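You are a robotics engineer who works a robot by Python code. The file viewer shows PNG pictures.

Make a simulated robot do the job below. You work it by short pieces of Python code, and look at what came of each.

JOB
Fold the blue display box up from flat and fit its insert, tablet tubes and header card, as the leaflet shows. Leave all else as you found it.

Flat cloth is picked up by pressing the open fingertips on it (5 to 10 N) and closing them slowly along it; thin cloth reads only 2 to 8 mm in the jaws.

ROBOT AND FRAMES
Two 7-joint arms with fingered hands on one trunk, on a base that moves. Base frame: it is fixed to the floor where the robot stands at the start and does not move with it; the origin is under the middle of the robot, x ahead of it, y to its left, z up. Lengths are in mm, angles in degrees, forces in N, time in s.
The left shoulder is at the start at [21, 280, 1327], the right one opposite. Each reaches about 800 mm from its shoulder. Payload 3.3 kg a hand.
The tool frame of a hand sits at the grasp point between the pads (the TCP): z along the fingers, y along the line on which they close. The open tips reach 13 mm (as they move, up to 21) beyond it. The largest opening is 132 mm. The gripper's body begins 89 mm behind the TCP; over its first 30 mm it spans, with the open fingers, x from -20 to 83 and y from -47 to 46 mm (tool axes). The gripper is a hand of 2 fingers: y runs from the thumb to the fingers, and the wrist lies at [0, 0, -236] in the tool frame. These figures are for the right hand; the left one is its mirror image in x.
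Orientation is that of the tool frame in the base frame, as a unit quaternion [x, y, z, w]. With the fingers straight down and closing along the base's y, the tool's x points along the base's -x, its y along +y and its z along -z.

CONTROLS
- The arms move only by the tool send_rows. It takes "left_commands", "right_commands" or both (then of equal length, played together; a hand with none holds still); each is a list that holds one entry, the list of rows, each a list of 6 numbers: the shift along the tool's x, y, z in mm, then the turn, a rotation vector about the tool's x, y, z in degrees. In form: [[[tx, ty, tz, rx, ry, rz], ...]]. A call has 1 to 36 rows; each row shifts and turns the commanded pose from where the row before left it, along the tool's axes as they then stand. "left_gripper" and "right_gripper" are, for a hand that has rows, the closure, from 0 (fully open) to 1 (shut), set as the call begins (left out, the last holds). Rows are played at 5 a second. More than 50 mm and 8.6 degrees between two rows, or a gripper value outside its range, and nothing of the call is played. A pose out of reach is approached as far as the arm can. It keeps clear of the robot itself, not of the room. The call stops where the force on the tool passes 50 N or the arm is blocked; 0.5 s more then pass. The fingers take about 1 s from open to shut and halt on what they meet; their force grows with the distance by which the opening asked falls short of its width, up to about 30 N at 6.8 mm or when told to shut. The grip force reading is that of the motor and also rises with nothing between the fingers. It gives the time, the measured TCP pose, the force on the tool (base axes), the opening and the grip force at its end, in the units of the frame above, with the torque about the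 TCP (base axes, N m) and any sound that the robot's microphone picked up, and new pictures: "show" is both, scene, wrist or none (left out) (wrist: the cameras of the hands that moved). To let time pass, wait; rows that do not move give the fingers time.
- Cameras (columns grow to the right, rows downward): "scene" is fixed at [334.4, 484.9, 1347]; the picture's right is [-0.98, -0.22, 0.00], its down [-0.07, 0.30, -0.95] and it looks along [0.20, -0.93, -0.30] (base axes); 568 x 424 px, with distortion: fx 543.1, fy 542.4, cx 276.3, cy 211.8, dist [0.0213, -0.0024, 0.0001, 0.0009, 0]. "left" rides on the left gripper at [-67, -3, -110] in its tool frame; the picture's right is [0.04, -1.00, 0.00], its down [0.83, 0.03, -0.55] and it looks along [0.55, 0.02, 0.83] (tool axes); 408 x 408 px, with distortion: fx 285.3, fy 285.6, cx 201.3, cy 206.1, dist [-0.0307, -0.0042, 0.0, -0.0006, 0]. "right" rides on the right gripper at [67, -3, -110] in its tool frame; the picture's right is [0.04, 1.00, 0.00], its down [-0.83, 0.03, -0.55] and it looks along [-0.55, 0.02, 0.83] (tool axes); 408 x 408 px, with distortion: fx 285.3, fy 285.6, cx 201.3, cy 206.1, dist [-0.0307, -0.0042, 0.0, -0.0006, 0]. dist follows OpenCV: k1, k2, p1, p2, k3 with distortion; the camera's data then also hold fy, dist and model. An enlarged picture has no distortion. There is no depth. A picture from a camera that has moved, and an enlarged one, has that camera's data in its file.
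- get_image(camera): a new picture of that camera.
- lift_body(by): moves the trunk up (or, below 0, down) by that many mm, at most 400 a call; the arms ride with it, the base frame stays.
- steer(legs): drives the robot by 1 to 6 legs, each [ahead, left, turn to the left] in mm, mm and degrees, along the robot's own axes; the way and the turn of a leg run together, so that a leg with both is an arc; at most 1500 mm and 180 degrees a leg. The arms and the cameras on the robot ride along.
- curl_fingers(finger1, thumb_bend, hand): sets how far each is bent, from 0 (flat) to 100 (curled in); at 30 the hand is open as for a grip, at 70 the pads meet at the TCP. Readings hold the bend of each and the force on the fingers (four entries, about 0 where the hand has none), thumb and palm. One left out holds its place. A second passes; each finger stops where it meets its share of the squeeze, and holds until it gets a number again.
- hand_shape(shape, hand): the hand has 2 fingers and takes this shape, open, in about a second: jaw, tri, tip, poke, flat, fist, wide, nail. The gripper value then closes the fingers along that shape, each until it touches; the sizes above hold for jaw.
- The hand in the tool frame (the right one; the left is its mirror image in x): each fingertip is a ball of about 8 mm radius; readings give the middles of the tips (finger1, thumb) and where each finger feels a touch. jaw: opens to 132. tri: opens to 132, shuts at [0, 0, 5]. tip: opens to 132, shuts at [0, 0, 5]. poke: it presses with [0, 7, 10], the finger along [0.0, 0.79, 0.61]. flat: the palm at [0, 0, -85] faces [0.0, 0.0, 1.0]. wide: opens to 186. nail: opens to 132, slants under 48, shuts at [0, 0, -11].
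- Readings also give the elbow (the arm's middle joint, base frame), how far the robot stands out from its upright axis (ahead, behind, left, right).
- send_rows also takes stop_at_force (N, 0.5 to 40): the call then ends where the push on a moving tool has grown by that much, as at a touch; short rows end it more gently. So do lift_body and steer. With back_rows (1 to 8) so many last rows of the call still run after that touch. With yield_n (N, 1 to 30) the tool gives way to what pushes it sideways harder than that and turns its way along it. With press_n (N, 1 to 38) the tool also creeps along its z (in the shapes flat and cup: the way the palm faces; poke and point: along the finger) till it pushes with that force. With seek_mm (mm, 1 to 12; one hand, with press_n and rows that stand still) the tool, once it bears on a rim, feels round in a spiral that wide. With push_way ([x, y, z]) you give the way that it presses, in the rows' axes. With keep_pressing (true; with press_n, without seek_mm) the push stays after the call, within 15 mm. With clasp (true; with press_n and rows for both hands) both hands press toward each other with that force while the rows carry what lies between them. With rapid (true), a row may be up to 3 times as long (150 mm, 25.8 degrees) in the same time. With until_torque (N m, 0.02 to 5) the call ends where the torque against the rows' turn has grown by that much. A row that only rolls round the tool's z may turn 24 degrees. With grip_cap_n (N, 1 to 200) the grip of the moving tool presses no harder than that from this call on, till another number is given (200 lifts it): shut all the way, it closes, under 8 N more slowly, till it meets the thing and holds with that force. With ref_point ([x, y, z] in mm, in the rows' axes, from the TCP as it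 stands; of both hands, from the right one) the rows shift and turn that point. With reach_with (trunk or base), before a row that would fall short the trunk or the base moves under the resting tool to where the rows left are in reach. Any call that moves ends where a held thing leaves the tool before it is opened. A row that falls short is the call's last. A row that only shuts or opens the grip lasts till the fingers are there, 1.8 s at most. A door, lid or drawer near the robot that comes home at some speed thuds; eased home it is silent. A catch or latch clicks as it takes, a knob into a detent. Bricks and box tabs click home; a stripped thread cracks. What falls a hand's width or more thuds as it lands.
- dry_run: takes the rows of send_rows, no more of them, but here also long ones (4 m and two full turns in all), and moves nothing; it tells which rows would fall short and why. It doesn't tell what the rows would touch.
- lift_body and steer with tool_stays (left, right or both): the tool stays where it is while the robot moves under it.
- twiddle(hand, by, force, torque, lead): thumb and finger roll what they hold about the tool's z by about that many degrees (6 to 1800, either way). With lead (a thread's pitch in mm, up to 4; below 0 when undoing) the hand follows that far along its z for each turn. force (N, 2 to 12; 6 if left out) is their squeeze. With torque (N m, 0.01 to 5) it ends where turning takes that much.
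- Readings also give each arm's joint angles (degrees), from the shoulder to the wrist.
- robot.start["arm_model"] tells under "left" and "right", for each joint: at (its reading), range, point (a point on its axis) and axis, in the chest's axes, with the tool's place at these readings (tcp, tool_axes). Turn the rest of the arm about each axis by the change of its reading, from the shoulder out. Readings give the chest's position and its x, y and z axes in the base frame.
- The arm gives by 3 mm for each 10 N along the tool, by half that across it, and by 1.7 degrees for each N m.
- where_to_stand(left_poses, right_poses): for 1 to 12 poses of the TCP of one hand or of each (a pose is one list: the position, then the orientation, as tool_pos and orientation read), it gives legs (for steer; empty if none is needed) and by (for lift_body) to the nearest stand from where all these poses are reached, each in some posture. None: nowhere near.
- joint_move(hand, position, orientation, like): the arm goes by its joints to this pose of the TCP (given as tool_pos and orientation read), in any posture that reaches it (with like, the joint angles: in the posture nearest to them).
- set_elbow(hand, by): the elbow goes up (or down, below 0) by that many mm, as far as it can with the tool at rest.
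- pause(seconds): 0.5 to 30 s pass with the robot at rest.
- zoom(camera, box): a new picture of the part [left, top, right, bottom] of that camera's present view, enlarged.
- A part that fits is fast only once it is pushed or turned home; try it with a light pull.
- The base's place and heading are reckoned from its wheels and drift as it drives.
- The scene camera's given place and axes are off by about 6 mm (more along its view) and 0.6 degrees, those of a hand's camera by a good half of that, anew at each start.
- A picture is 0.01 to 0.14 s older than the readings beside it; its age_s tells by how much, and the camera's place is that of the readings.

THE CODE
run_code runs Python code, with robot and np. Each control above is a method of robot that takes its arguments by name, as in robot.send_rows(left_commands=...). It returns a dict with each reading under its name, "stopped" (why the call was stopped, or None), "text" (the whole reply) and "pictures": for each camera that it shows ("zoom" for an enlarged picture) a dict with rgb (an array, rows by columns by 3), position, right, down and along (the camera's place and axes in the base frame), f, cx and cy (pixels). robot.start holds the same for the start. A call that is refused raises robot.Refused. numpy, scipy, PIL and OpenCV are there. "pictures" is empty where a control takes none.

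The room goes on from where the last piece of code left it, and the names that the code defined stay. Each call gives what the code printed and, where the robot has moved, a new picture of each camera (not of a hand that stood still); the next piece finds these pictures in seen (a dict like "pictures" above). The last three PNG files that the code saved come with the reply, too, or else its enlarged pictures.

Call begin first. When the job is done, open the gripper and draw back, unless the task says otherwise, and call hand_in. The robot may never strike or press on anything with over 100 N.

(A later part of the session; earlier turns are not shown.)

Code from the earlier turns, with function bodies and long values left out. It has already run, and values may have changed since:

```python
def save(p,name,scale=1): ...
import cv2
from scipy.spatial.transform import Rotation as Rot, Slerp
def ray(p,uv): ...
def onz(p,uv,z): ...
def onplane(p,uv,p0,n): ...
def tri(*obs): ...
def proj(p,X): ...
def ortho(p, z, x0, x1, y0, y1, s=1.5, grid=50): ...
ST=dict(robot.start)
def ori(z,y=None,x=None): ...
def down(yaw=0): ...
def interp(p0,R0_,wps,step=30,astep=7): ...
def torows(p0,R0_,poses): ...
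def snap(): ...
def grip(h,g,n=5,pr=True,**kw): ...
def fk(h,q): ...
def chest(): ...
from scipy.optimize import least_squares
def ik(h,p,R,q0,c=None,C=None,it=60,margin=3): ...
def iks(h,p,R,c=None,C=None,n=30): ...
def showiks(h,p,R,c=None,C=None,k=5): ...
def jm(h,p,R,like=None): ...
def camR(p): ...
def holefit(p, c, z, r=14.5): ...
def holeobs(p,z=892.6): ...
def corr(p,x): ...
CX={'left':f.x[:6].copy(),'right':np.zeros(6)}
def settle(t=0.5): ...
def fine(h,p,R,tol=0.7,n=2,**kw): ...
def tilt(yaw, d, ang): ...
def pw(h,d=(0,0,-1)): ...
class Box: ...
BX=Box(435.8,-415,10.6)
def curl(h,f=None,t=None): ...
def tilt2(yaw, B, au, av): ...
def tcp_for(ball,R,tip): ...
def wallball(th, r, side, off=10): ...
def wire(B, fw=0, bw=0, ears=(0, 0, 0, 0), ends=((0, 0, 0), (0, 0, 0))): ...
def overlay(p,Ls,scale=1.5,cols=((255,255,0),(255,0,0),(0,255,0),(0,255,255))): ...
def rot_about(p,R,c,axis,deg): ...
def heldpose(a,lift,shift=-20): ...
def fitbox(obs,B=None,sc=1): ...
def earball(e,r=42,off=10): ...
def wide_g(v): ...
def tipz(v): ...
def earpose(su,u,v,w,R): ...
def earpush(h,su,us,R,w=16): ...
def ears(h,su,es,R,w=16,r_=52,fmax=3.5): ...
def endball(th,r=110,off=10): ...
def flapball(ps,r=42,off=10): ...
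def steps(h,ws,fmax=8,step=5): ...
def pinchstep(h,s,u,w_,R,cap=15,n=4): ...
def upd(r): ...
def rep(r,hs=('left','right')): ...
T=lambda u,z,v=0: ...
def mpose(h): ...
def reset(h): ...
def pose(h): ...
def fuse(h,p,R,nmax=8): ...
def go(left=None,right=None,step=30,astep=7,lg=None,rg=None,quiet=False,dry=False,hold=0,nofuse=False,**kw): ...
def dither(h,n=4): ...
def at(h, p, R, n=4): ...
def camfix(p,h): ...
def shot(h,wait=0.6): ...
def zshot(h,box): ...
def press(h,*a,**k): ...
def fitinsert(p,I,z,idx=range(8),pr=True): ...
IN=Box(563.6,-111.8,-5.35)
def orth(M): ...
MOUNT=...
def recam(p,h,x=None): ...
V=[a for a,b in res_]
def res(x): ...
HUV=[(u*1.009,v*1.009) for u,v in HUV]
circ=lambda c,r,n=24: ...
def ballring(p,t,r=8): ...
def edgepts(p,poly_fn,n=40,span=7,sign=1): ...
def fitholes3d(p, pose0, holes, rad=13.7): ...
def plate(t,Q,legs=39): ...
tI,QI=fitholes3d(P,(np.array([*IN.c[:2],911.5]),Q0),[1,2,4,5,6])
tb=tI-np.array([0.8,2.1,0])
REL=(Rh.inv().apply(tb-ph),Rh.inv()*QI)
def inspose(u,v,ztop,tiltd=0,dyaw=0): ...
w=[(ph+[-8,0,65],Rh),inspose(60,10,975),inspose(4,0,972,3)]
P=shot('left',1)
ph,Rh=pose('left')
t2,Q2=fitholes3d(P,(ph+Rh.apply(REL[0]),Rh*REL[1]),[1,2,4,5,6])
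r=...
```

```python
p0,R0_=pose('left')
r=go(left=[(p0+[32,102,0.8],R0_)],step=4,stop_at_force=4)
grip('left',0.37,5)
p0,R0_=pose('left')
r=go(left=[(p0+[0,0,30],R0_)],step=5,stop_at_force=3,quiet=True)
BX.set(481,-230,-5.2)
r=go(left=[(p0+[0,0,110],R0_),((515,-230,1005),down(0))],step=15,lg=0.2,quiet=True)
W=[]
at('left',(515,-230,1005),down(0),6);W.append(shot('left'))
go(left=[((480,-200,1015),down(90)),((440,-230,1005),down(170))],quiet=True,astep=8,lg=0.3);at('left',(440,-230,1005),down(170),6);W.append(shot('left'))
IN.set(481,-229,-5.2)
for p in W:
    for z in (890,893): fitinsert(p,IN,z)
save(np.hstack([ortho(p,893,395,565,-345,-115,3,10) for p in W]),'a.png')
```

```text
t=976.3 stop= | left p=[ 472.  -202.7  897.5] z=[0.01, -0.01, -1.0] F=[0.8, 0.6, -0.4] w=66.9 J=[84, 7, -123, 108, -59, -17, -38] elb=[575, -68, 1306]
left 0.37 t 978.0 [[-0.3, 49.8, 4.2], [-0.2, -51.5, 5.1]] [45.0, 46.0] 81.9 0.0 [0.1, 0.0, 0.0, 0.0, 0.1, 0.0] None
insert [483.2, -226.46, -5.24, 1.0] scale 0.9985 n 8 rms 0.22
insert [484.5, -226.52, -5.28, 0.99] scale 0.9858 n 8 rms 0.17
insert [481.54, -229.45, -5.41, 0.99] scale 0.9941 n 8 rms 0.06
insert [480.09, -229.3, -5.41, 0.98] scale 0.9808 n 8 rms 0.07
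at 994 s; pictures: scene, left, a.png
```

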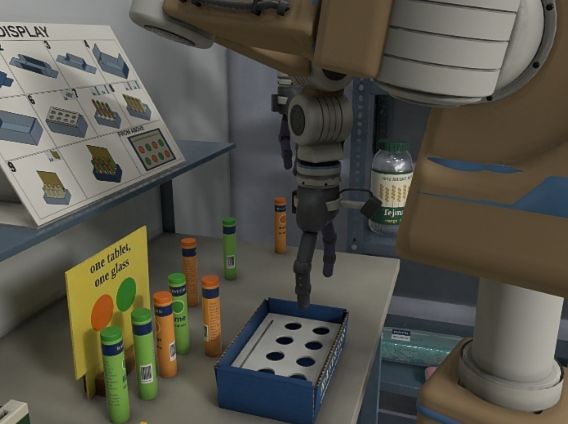

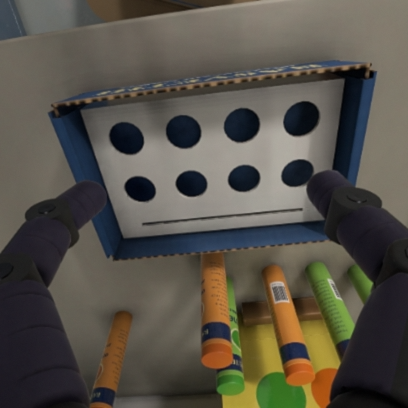

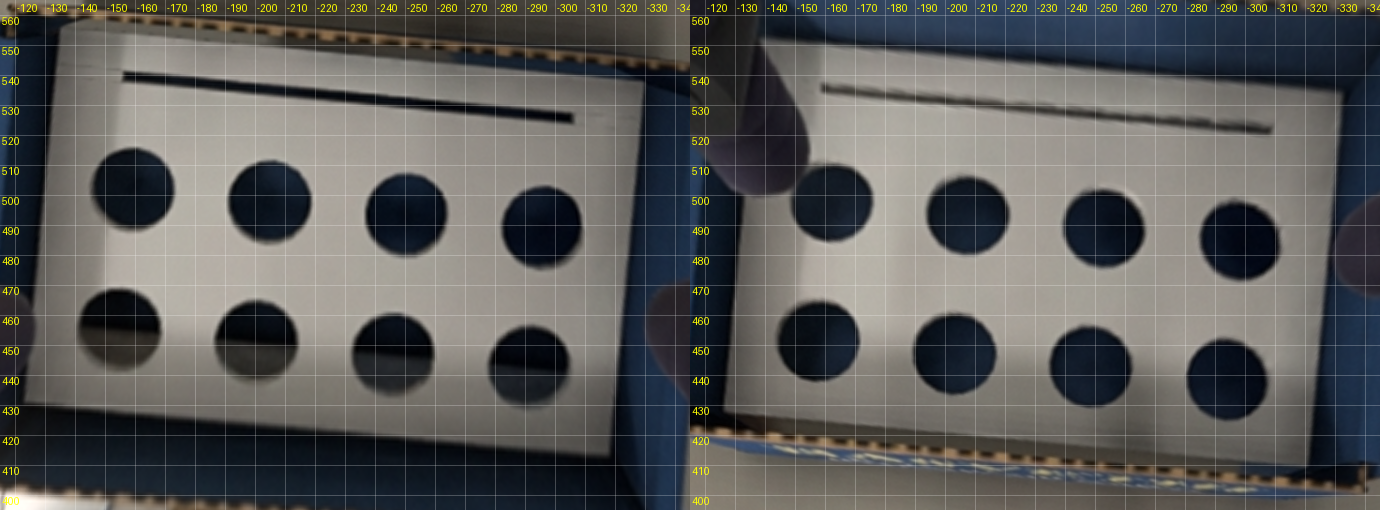

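```python
IN1=Box(563.5,-111.2,-5.1);IN2=Box(482.3,-228,-5.3)
ALL=[(p,0) for p in V[:6]]+[(p,1) for p in W]
OBS=[]
for k,(p,s) in enumerate(ALL):
    p=recam(p,'left');I=(IN1,IN2)[s];z=(888.5,890)[s]
    for i in range(8):
        c0=I(*HUV[i])[:2];u0=proj(p,[*c0,z])[0]
        if u0.min()<25 or u0.max()>383: continue
        # skip holes hidden by a finger
        if k in(3,4,5) and u0[1]>150 and not(165<u0[0]<275 if k==5 else 160<u0[0]<240): continue
        c,rr=holefit(p,c0,z)
        if abs(rr-13.8)<0.8 and np.linalg.norm(c-c0)<5: OBS.append((k,i,proj(p,[*c,z])[0]))
print([sum(o[0]==k for o in OBS) for k in range(8)])
def res(x,pr=False):
    C=[]
    for k,(p,s) in enumerate(ALL):
        q=dict(p);d=x[16+6*k:22+6*k];q['tcp']=p['tcp']+d[:3];q['R']=Rot.from_rotvec(np.radians(d[3:]))*p['R'];C.append(recam(q,'left',x[:6]))
    I=[Box(*x[6:9]),Box(*x[10:13])];Z=[x[9],x[13]]
    o=[]
    for k,i,uv in OBS:
        s=ALL[k][1];X=I[s](HUV[i][0]*x[14],-12.5+(HUV[i][1]+12.5)*x[15]);X[2]=Z[s];o.append((proj(C[k],X)[0]-uv)/0.25)
    dzt=(MOUNT['left'][1]@x[:3])[2]
    return np.r_[np.concatenate(o),x[:3]/3.5,x[3:6]/0.35,(dzt-3.0)/0.7,(x[13]-x[9]-2.0)/1.0,x[16:]/np.tile([.4,.4,.4,.07,.07,.07],8)]
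f=least_squares(res,np.r_[CX['left'],563.5,-111.2,-5.1,888.5,482.3,-228,-5.3,890,1,1,np.zeros(48)],loss='soft_l1')
print(f.x[:16].round(3).tolist(),np.std(f.fun));print(f.x[16:].reshape(8,6).round(2).tolist())
```

```text
[8, 8, 8, 2, 6, 4, 8, 8]
[-1.818, 0.028, 3.524, 0.386, -0.138, 0.272, 564.056, -111.015, -5.622, 891.494, 482.835, -228.217, -5.974, 893.3, 0.985, 0.987] 0.6140994779671224
[[0.22, 1.78, -0.48, 0.04, -0.04, -0.09], [-0.24, -0.19, 0.22, -0.02, 0.02, -0.02], [-0.01, -0.08, 0.16, -0.01, -0.01, -0.02], [0.08, 0.29, 0.13, 0.01, -0.01, 0.02], [-0.46, -0.17, 0.1, 0.0, 0.01, 0.05], [0.31, -0.26, -0.39, 0.0, -0.01, 0.02], [-0.07, -0.17, -0.25, -0.04, -0.01, -0.02], [0.07, 0.17, 0.3, 0.0, -0.01, 0.02]]
at 994 s; pictures: none, as the robot has not moved
```

```python
CX['left']=f.x[:6].copy();IN.set(*f.x[10:13]);ZI=f.x[13]
HUV=[(u*f.x[14],-12.5+(v+12.5)*f.x[15]) for u,v in HUV];print(np.array(HUV))
def capfit(p,c,z,r0=13.4,spans=(7,3,1.5)):
    lab=cv2.GaussianBlur(cv2.cvtColor(p['rgb'],cv2.COLOR_RGB2LAB).astype('f4'),(0,0),0.6);c=np.array(c[:2],float);r=r0
    for span in spans:
        aw=c-p['position'][:2];a0=np.arctan2(aw[1],aw[0]);pts=[]
        for a in a0+np.radians(np.linspace(-95,95,40)):
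            rr=np.arange(r-span,r+span,0.1);d=np.array([np.cos(a),np.sin(a)])
            uv=proj(p,np.c_[c+rr[:,None]*d,np.full(len(rr),z)]).astype('f4')
            v=cv2.remap(lab,uv[None,:,0],uv[None,:,1],cv2.INTER_LINEAR)[0]
            gr=np.convolve(np.linalg.norm(np.gradient(v,axis=0),axis=1),np.ones(5)/5,'same');k=np.argmax(gr[2:-2])+2
            pts.append(c+rr[k]*d)
        pts=np.array(pts)
        f=least_squares(lambda x:np.r_[np.hypot(*(pts-x[:2]).T)-x[2],(x[2]-r0)*0.5],[*c,r],loss='cauchy',f_scale=0.3);c=f.x[:2];r=f.x[2]
    return c,r,np.median(np.abs(f.fun))
def tubewire(c,ztop,L=130.5,ax=(0,0,1)):
    t=np.array([c[0],c[1],ztop]);b=t-L*np.array(ax);return [circ(t,13.4),circ(b,12.7)]
ZC=980.8;YT=129
def hover(h,c,R,z=1005,g=0.62):
    p=np.array([c[0],c[1],z]);go(**{h:[(p,R)],h[0]+'g':g},quiet=True,step=20);at(h,p,R,4)
    P=shot(h);cc,r,e=capfit(P,c,ZC);print('cap',cc,'r %.2f err %.2f'%(r,e));return cc,P
go(left=[((560,-240,1020),down(YT))],quiet=True,lg=0.62)
cc,P=hover('left',(610.5,-254),down(YT))
save(overlay(P,[tubewire(cc,ZC),[ballring(P,t) for t in ST['left_fingertips']]],2),'a.png')
```

```text
[[ 68.5 -35.8]
 [ 22.8 -35.8]
 [-22.8 -35.8]
 [-68.5 -35.8]
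 [ 68.5  10.8]
 [ 22.8  10.8]
 [-22.8  10.8]
 [-68.5  10.8]]
cap [ 613.5 -257. ] r 13.62 err 0.11
at 999 s; pictures: scene, left, a.png
```

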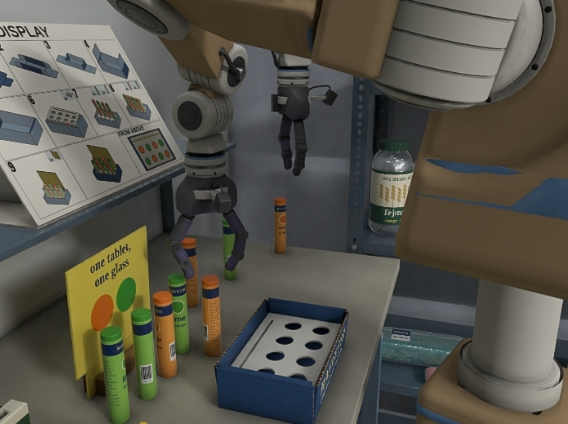

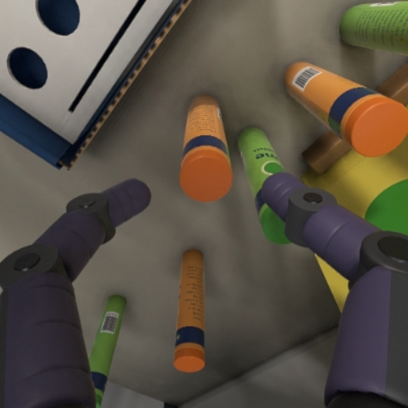

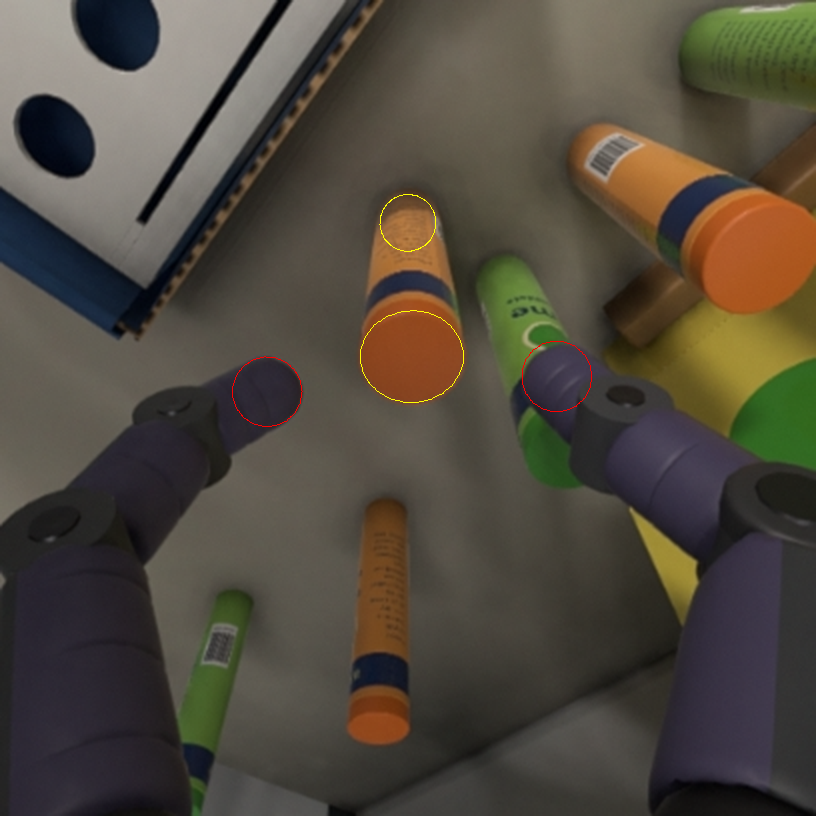

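```python
import inspect
print(pose('left'), pose('right'))
p=shot('left'); save(p['rgb'],'a.png',2)
r=robot.get_image(camera='scene'); save(r['pictures']['scene']['rgb'],'b.png',2)
```

```text
(array([ 610.6, -254. , 1005.1]), Rotation.from_matrix(array([[ 0.6, -0.8,  0. ],
                            [-0.8, -0.6, -0. ],
                            [ 0. ,  0. , -1. ]]))) (array([ 532. , -515.7, 1110.4]), Rotation.from_matrix(array([[-0.9, -0.5,  0. ],
                            [-0.5,  0.9,  0. ],
                            [-0. , -0. , -1. ]])))
at 1000 s; pictures: scene, a.png, b.png
```

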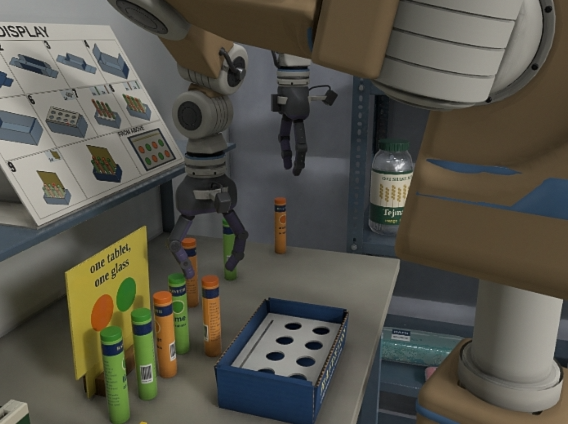

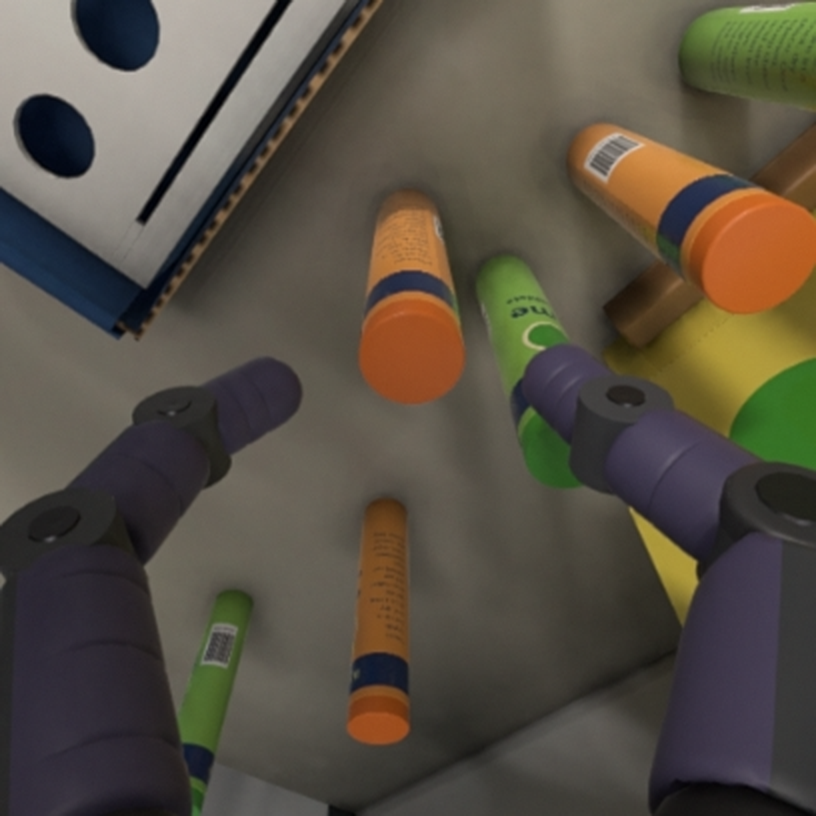

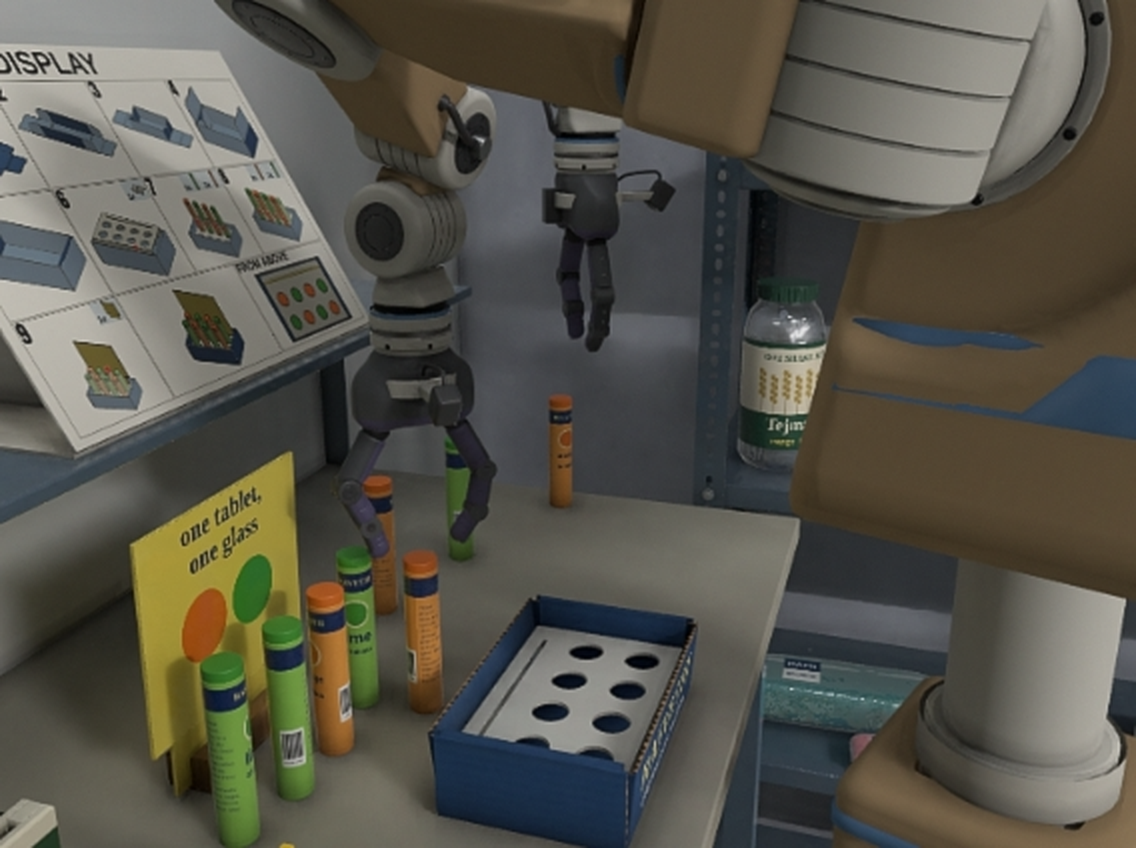

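```python
RT=down(YT)
cc=np.array([613.5,-257.0])
for hh in (4,5,6,7,0,1,2,3):
    q=IN(*HUV[hh]);print(hh,q.round(1),end=' ');go(left=[([cc[0],cc[1],1040],RT),([q[0],q[1],1040],RT),([q[0],q[1],1115],RT),([q[0],q[1],976],RT)],dry=True,step=60)
go(left=[([cc[0],cc[1],1000],RT)],lg=0.68,quiet=True)
r=go(left=[([cc[0],cc[1],973.5],RT)],step=8,stop_at_force=3)
grip('left',0.74,3)
p=shot('left');save(overlay(p,[tubewire(cc,ZC)],2),'a.png')
```

```text
4 [ 500.7 -161.2  853.3] every row is in reach
5 [ 495.9 -206.6  853.3] every row is in reach
6 [ 491.2 -252.1  853.3] every row is in reach
7 [ 486.4 -297.5  853.3] every row is in reach
0 [ 454.4 -156.3  853.3] every row is in reach
1 [ 449.6 -201.8  853.3] every row is in reach
2 [ 444.8 -247.2  853.3] every row is in reach
3 [ 440.1 -292.7  853.3] every row is in reach
t=1002.2 stop= | left p=[ 613.5 -257.   973.3] z=[0.0, -0.0, -1.0] F=[-0.6, -0.4, 0.2] w=42.5 J=[99, 5, -125, 80, -58, 14, 51] elb=[573, -77, 1375]
left 0.74 t 1003.5 [[-0.3, 25.2, 4.8], [-0.4, -25.1, 5.5]] [60.0, 60.0] 34.3 0.0 [0.1, 0.0, 0.0, 0.1, 0.0, 0.0] None
at 1004 s; pictures: scene, left, a.png
```

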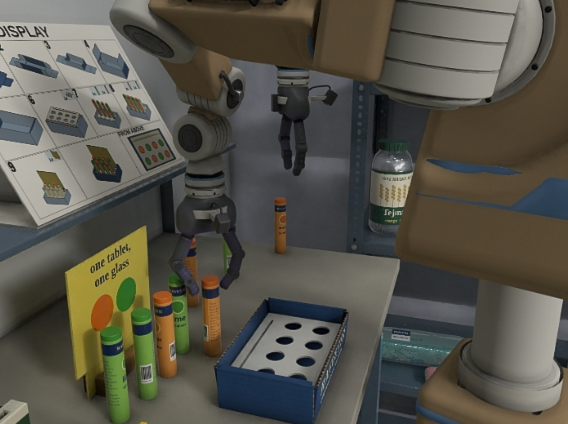

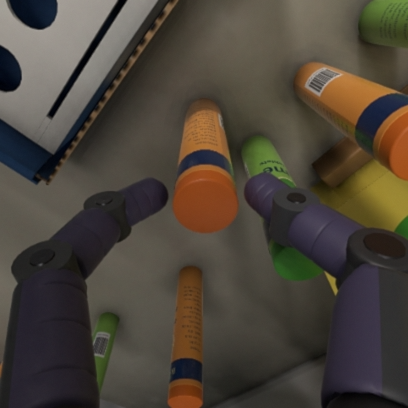

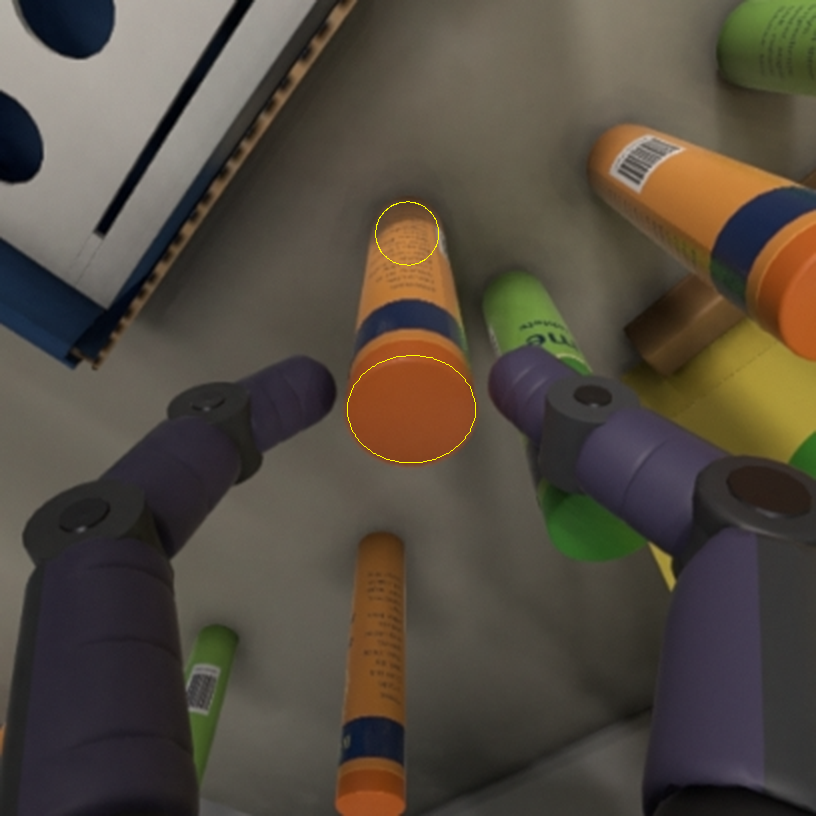

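```python
grip('left',0.87,6,grip_cap_n=10)
r=go(left=[([cc[0],cc[1],990],RT),([cc[0],cc[1],1065],RT)],step=15)
p=shot('left');P,_=pose('left');save(overlay(p,[tubewire(P[:2],P[2]+7.3)],2),'a.png')
```

```text
left 0.87 t 1006.0 [[0.7, 18.8, 4.7], [0.3, -18.5, 4.4]] [64.0, 63.0] 23.3 10.4 [8.6, 0.0, 0.0, 0.1, 8.3, 0.1] None
t=1008.2 stop= | left p=[ 613.5 -257.  1065. ] z=[-0.0, -0.0, -1.0] F=[-0.1, -0.5, 0.0] w=23.3 J=[110, 8, -118, 86, -66, 22, 52] elb=[567, -62, 1436]
at 1009 s; pictures: scene, left, a.png
```

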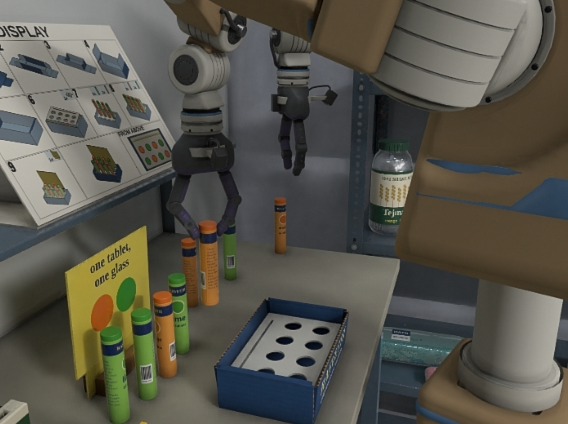

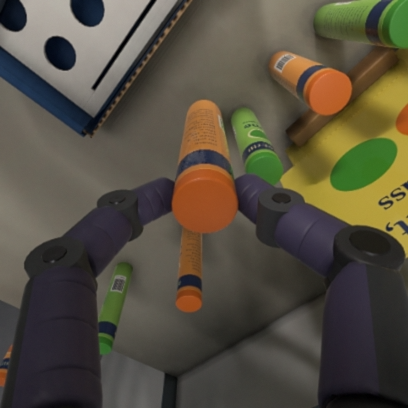

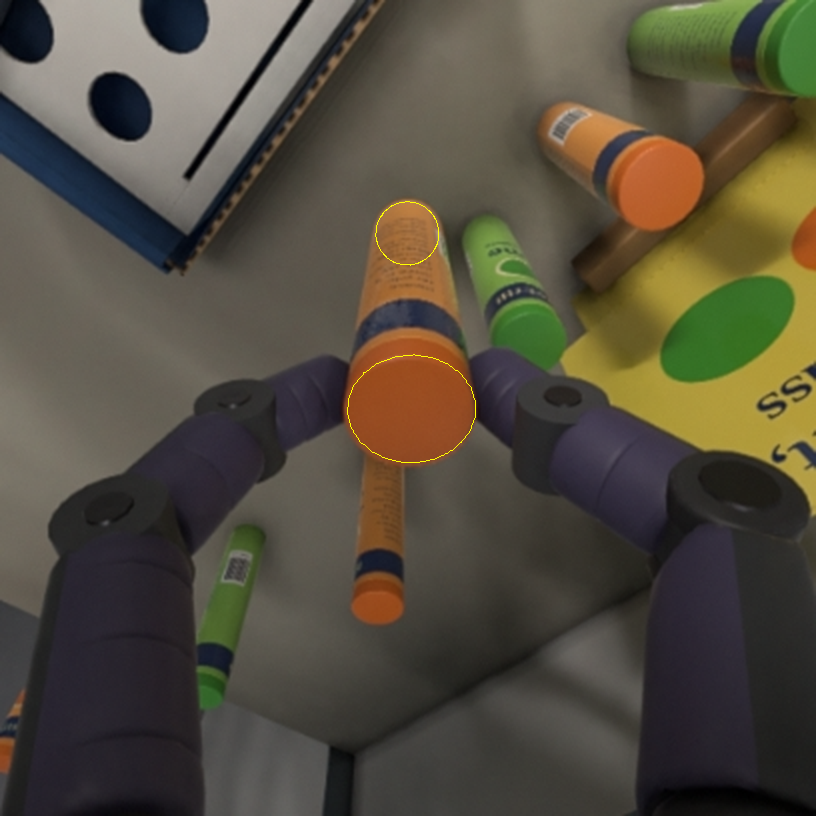

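```python
q=IN(*HUV[4])
r=go(left=[([q[0],q[1],1065],RT)],step=20)
at('left',[q[0],q[1],1045],RT,4)
p=shot('left');P,_=pose('left')
x=fitinsert(p,IN,ZI,idx=[0,1,2,3,5,6,7])
def holesw(I,z=None): return [circ(np.r_[I(*h)[:2],ZI if z is None else z],13.7) for h in HUV]
save(overlay(p,[tubewire(P[:2],P[2]+7.3),holesw(IN)],2.5),'a.png')
```

```text
t=1011.4 stop= | left p=[ 500.6 -160.9 1064.9] z=[-0.0, -0.0, -1.0] F=[0.2, 1.1, -1.4] w=23.3 J=[114, 21, -113, 131, -65, 8, 81] elb=[582, 9, 1453]
insert [482.86, -227.54, -6.05, 1.0] scale 0.9970 n 6 rms 0.13
at 1014 s; pictures: scene, left, a.png
```

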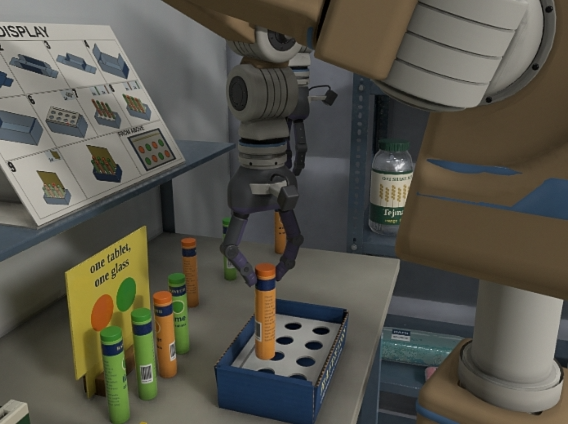

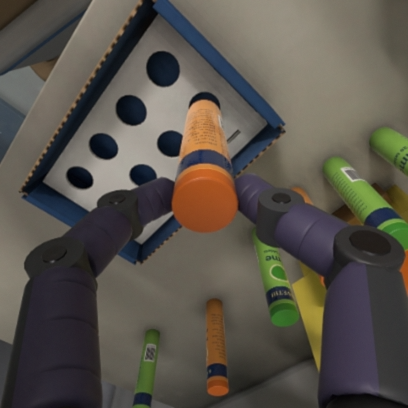

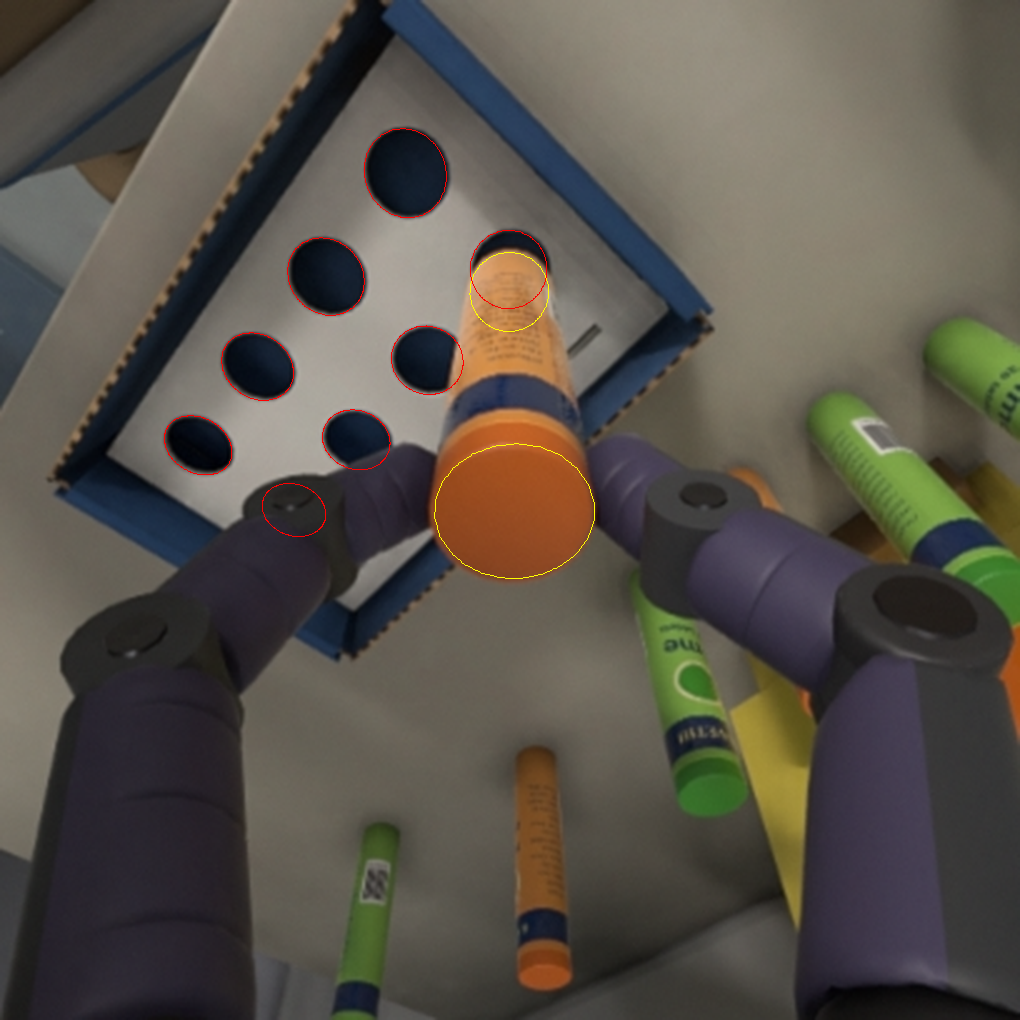

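```python
IN=Box(482.86,-227.6,-6.05);q=IN(*HUV[4])
at('left',[q[0],q[1],1021],RT,3)
z=zshot('left',[160,60,250,150]);P,_=pose('left')
save(overlay(z,[tubewire(P[:2],P[2]+7.3),holesw(IN)],1),'a.png')
r=go(left=[([q[0],q[1],1008],RT)],step=2,stop_at_force=2.5)
p=shot('left');P,_=pose('left');save(overlay(p,[tubewire(P[:2],P[2]+7.3),holesw(IN)],2),'b.png')
```

```text
t=1017.9 stop= | left p=[ 500.8 -160.6 1007.9] z=[-0.0, -0.0, -1.0] F=[0.8, 0.0, -0.1] w=23.3 J=[105, 19, -117, 127, -64, -2, 79] elb=[588, -7, 1406]
at 1018 s; pictures: scene, left, a.png, b.png
```

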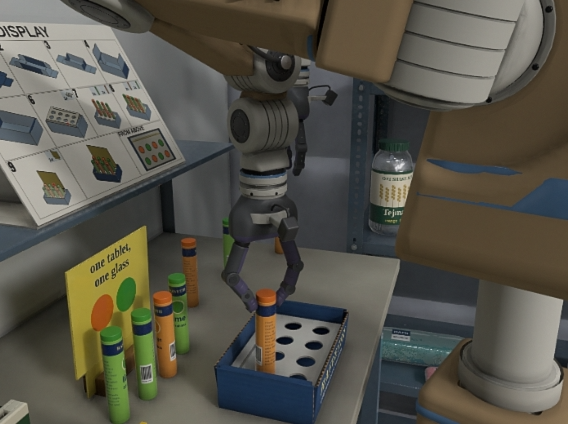

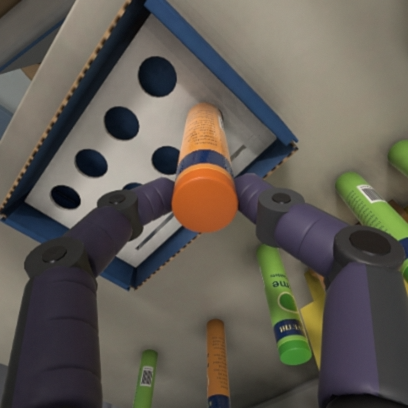

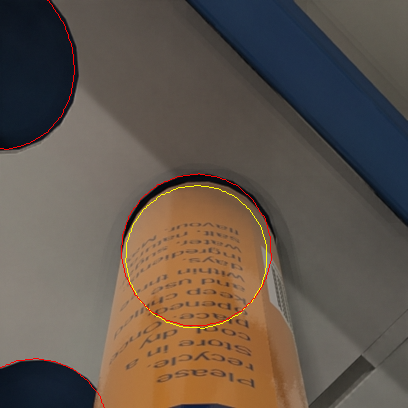

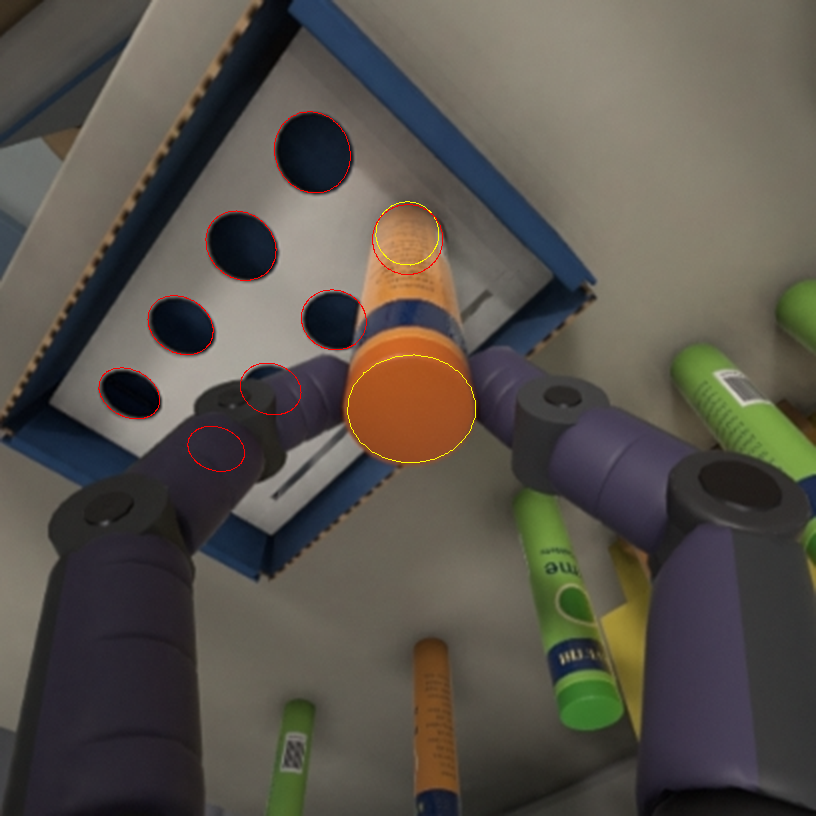

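```python
r=go(left=[([q[0],q[1],982],RT,6),([q[0],q[1],974],RT,5)],stop_at_force=2.5)
P,_=pose('left')
if P[2]<980:
    grip('left',0.735,4)
    go(left=[([q[0],q[1],1020],RT)],step=12)
    p=shot('left');save(overlay(p,[tubewire(q[:2],ZC+3),holesw(IN)],2),'b.png')
```

```text
t=1021.4 stop=stopped in row 11 (left hand): the force on the tool changed by as much as was asked; the  | left p=[ 498.8 -160.3  975.7] z=[-0.0, -0.0, -1.0] F=[0.6, -0.6, -1.1] w=23.8 J=[99, 18, -121, 124, -62, -8, 76] elb=[593, -10, 1383]
left 0.735 t 1023.0 [[-0.7, 24.9, 4.8], [-0.2, -26.7, 4.0]] [60.0, 60.0] 34.3 0.1 [0.0, 0.1, 0.0, 0.1, 0.0, 0.0] None
t=1024.3 stop= | left p=[ 501.3 -160.7 1019.6] z=[-0.0, 0.0, -1.0] F=[0.8, -0.9, 0.1] w=34.3 J=[106, 19, -117, 127, -64, 0, 78] elb=[585, -7, 1414]
at 1025 s; pictures: scene, left, b.png
```

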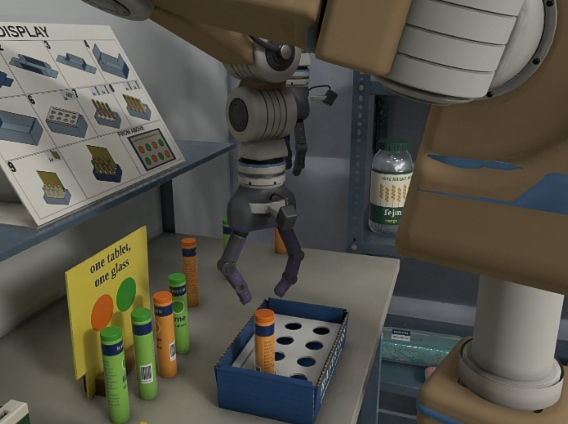

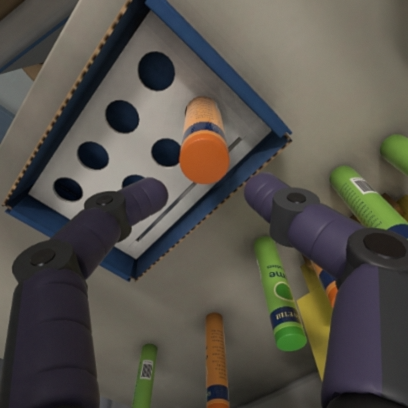

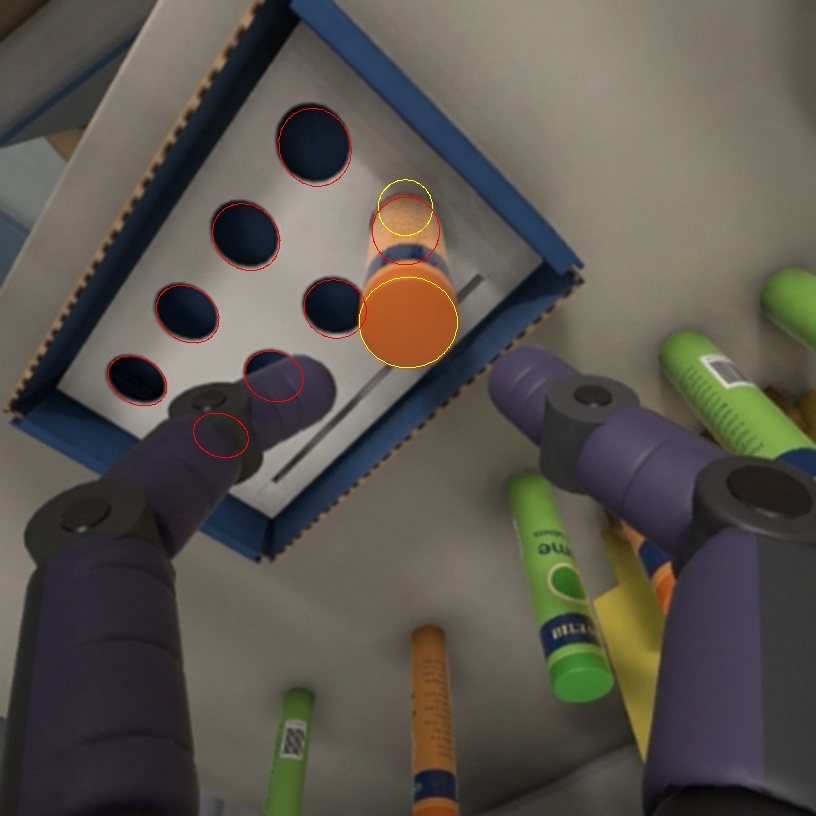

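```python
def rise(h,dz,step=12,**kw):
    P,R=pose(h);return go(**{h:[(P+[0,0,dz],R)]},step=step,quiet=True,**kw)
c=np.array([667,-252.])
go(left=[([c[0],c[1],1020],RT),([c[0],c[1],973],RT),([c[0],c[1],1118],RT),([496,-206,1118],RT)],dry=True,step=40)
go(left=[([c[0],c[1],1020],RT)],lg=0.66,step=20)
cc,p=hover('left',c,RT,g=0.66)
save(overlay(p,[tubewire(cc,ZC)],2),'a.png')
```

```text
every row is in reach
t=1027.8 stop= | left p=[ 667.9 -252.  1020.2] z=[0.0, 0.0, -1.0] F=[0.3, -0.2, 0.3] w=44.3 J=[102, 5, -125, 68, -63, 23, 39] elb=[570, -77, 1396]
cap [ 667.8 -254.4] r 13.61 err 0.06
at 1031 s; pictures: scene, left, a.png
```

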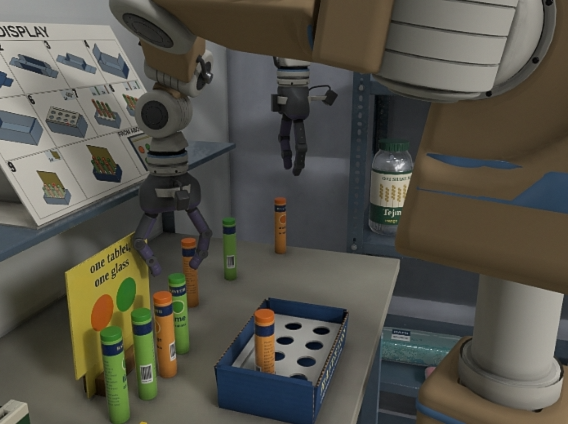

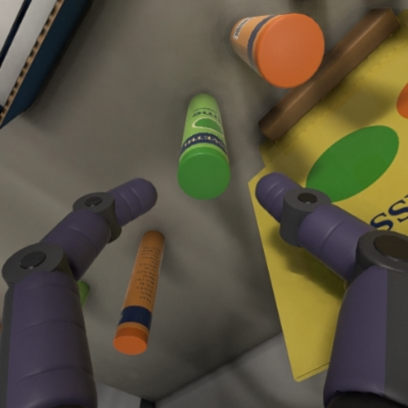

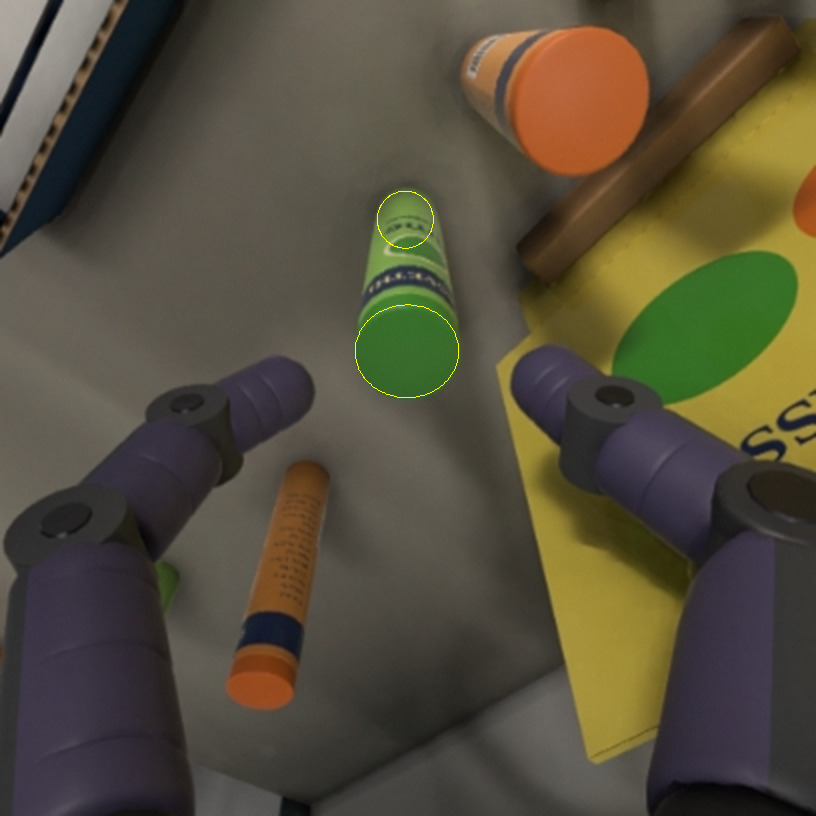

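```python
def pick(cc,R=None,h='left',zup=1118):
    R=RT if R is None else R
    go(**{h:[([cc[0],cc[1],1000],R)],h[0]+'g':0.69},quiet=True)
    r=go(**{h:[([cc[0],cc[1],973.5],R)]},step=8,stop_at_force=3,quiet=True)
    assert not r['stopped']
    grip(h,0.74,3,pr=False);r=grip(h,0.87,6,grip_cap_n=10)
    assert 21<r[h+'_grip_width']<26
    r=go(**{h:[([cc[0],cc[1],990],R),([cc[0],cc[1],zup],R)]},step=15)
def over(i,R=None,h='left',zup=1118):
    R=RT if R is None else R
    q=IN(*HUV[i])
    go(**{h:[([q[0],q[1],zup],R)]},step=20,quiet=True)
    go(**{h:[([q[0],q[1],1024],R)]},step=12,quiet=True,stop_at_force=3)
    at(h,[q[0],q[1],1021],R,5)
    z=zshot(h,[150,50,260,160]);P,_=pose(h)
    save(overlay(z,[tubewire(P[:2],P[2]+7.3),holesw(IN)],1.5),'a.png')
    return q,z
def putin(q,R=None,h='left'):
    R=RT if R is None else R
    r=go(**{h:[([q[0],q[1],1021],R,1),([q[0],q[1],1009],R,6)]},stop_at_force=2.5,quiet=True)
    if r['stopped']: return False
    P0=np.array(pose(h)[0])
    r=go(**{h:[([q[0],q[1],982],R,6),([q[0],q[1],974],R,5)]},stop_at_force=2.5)
    P,_=pose(h)
    if P[2]>979.5: return False
    grip(h,0.735,4,pr=False);rise(h,45)
    return True
pick(cc)
q,z=over(5)
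```

```text
left 0.87 t 1036.3 [[0.8, 18.9, 5.2], [-0.4, -19.2, 3.7]] [64.0, 63.0] 23.3 10.5 [8.7, 0.1, 0.1, 0.0, 8.4, 0.1] None
t=1038.9 stop= | left p=[ 667.7 -254.5 1118. ] z=[-0.0, -0.0, -1.0] F=[-0.5, 0.3, -0.5] w=23.3 J=[113, 6, -120, 69, -72, 31, 36] elb=[560, -65, 1454]
at 1048 s; pictures: scene, left, a.png
```

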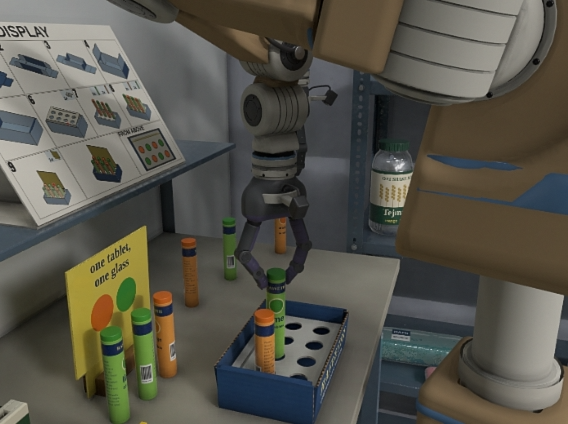

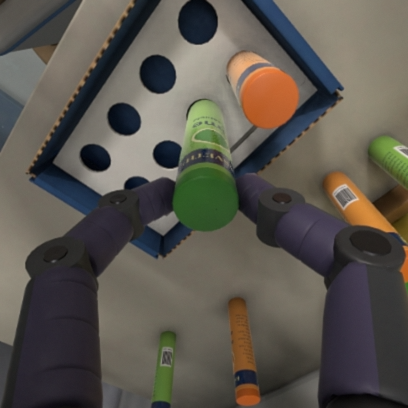

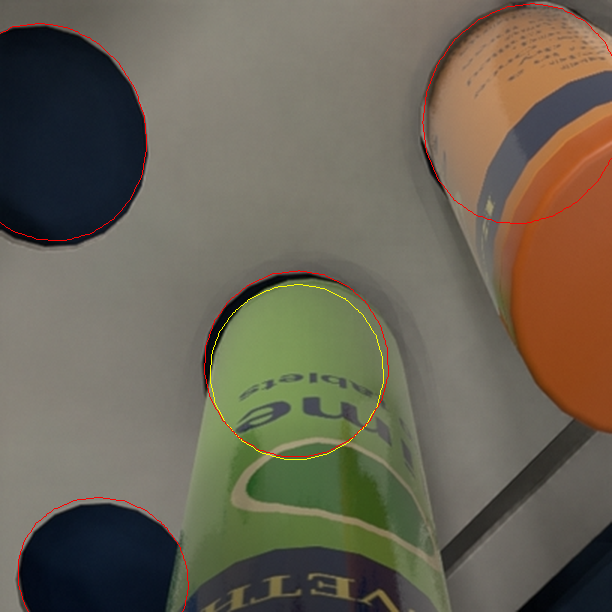

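```python
def arcfit(p,c,z,r0,feat,span=3.5,half=65,sign=1):
    c=np.array(c[:2],float)
    for sp in (span,2):
        aw=p['position'][:2]-c;a0=np.arctan2(aw[1],aw[0]);pts=[]
        for a in a0+np.radians(np.linspace(-half,half,31)):
            rr=np.arange(r0-sp,r0+sp,0.05);d=np.array([np.cos(a),np.sin(a)])
            uv=proj(p,np.c_[c+rr[:,None]*d,np.full(len(rr),z)]).astype('f4')
            v=cv2.remap(feat,uv[None,:,0],uv[None,:,1],cv2.INTER_LINEAR)[0]
            gr=sign*np.convolve(np.gradient(v),np.ones(5)/5,'same');k=np.argmax(gr[2:-2])+2
            pts.append(c+rr[k]*d)
        pts=np.array(pts)
        f=least_squares(lambda x:np.hypot(*(pts-x[:2]).T)-r0,c,loss='cauchy',f_scale=0.15);c=f.x
    return c,np.median(np.abs(f.fun))
def align(i,h='left',R=None,zh=1028):
    R=RT if R is None else R
    P,_=pose(h);P=np.array(P)
    z=zshot(h,[150,50,260,160]);zb=P[2]+7.3-130.5
    lab=cv2.GaussianBlur(cv2.cvtColor(z['rgb'],cv2.COLOR_RGB2LAB).astype('f4'),(0,0),0.8)
    chroma=np.hypot(lab[...,1]-128,lab[...,2]-128).astype('f4')
    b,eb=arcfit(z,P,zb,12.7,chroma,sign=-1,half=60)
    hc,eh=arcfit(z,IN(*HUV[i]),ZI,13.7,np.ascontiguousarray(lab[...,0]),span=2.5,half=55)
    print('tcp',P.round(1),'foot',b.round(2),'e %.2f'%eb,'hole',hc.round(2),'e %.2f'%eh,'model',IN(*HUV[i])[:2].round(2),'corr',(hc-b).round(2))
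    save(overlay(z,[[circ(np.r_[b,zb],12.7)],[circ(np.r_[hc,ZI],13.7)]],1.5),'a.png')
    return P[:2]+hc-b
at('left',[q[0],q[1],1030],RT,2)
q2=align(5)
```

```text
tcp [ 496.  -205.9 1030. ] foot [ 495.8 -205.2] e 0.10 hole [ 495.2 -205.6] e 0.06 model [ 496. -206.] corr [-0.6 -0.4]
at 1049 s; pictures: scene, left, a.png
```

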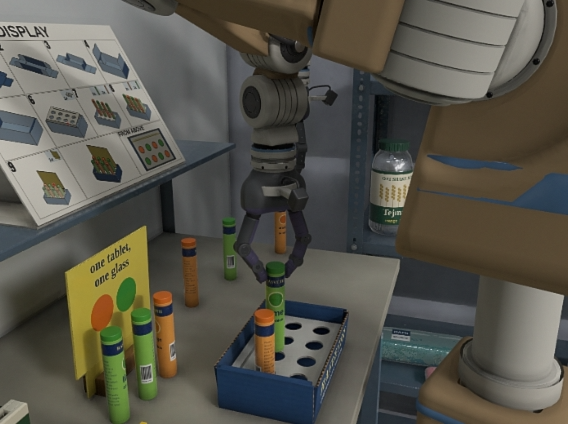

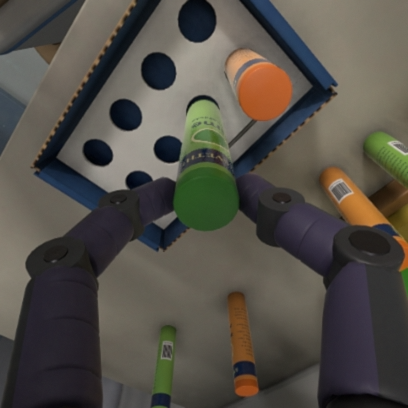

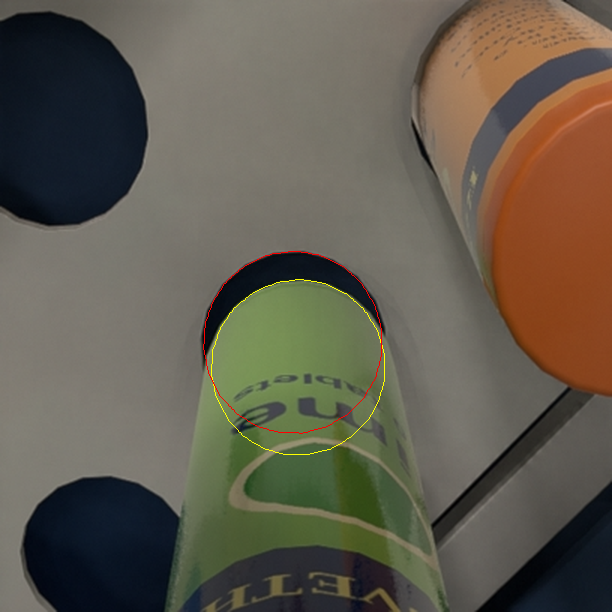

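```python
ok=putin(q2);print(ok)
if ok:
    p=shot('left');save(p['rgb'],'b.png',1.5)
    c=np.array([660,-188.])
    go(left=[([c[0],c[1],1020],RT)],lg=0.66,step=20)
    cc,p=hover('left',c,RT,g=0.66)
    save(overlay(p,[tubewire(cc,ZC)],2),'a.png')
```

```text
t=1053.6 stop=stopped in row 11 (left hand): the force on the tool changed by as much as was asked; the  | left p=[ 493.9 -206.6  977.9] z=[-0.0, -0.0, -1.0] F=[0.0, -0.1, 1.5] w=22.6 J=[98, 10, -118, 115, -63, -4, 76] elb=[584, -53, 1377]
True
t=1059.2 stop= | left p=[ 660.1 -188.2 1019.7] z=[-0.0, 0.0, -1.0] F=[-0.5, -0.2, -0.4] w=44.2 J=[105, 19, -123, 86, -63, 15, 41] elb=[591, -8, 1405]
cap [ 662.1 -188.2] r 13.58 err 0.10
at 1062 s; pictures: scene, left, b.png, a.png
```

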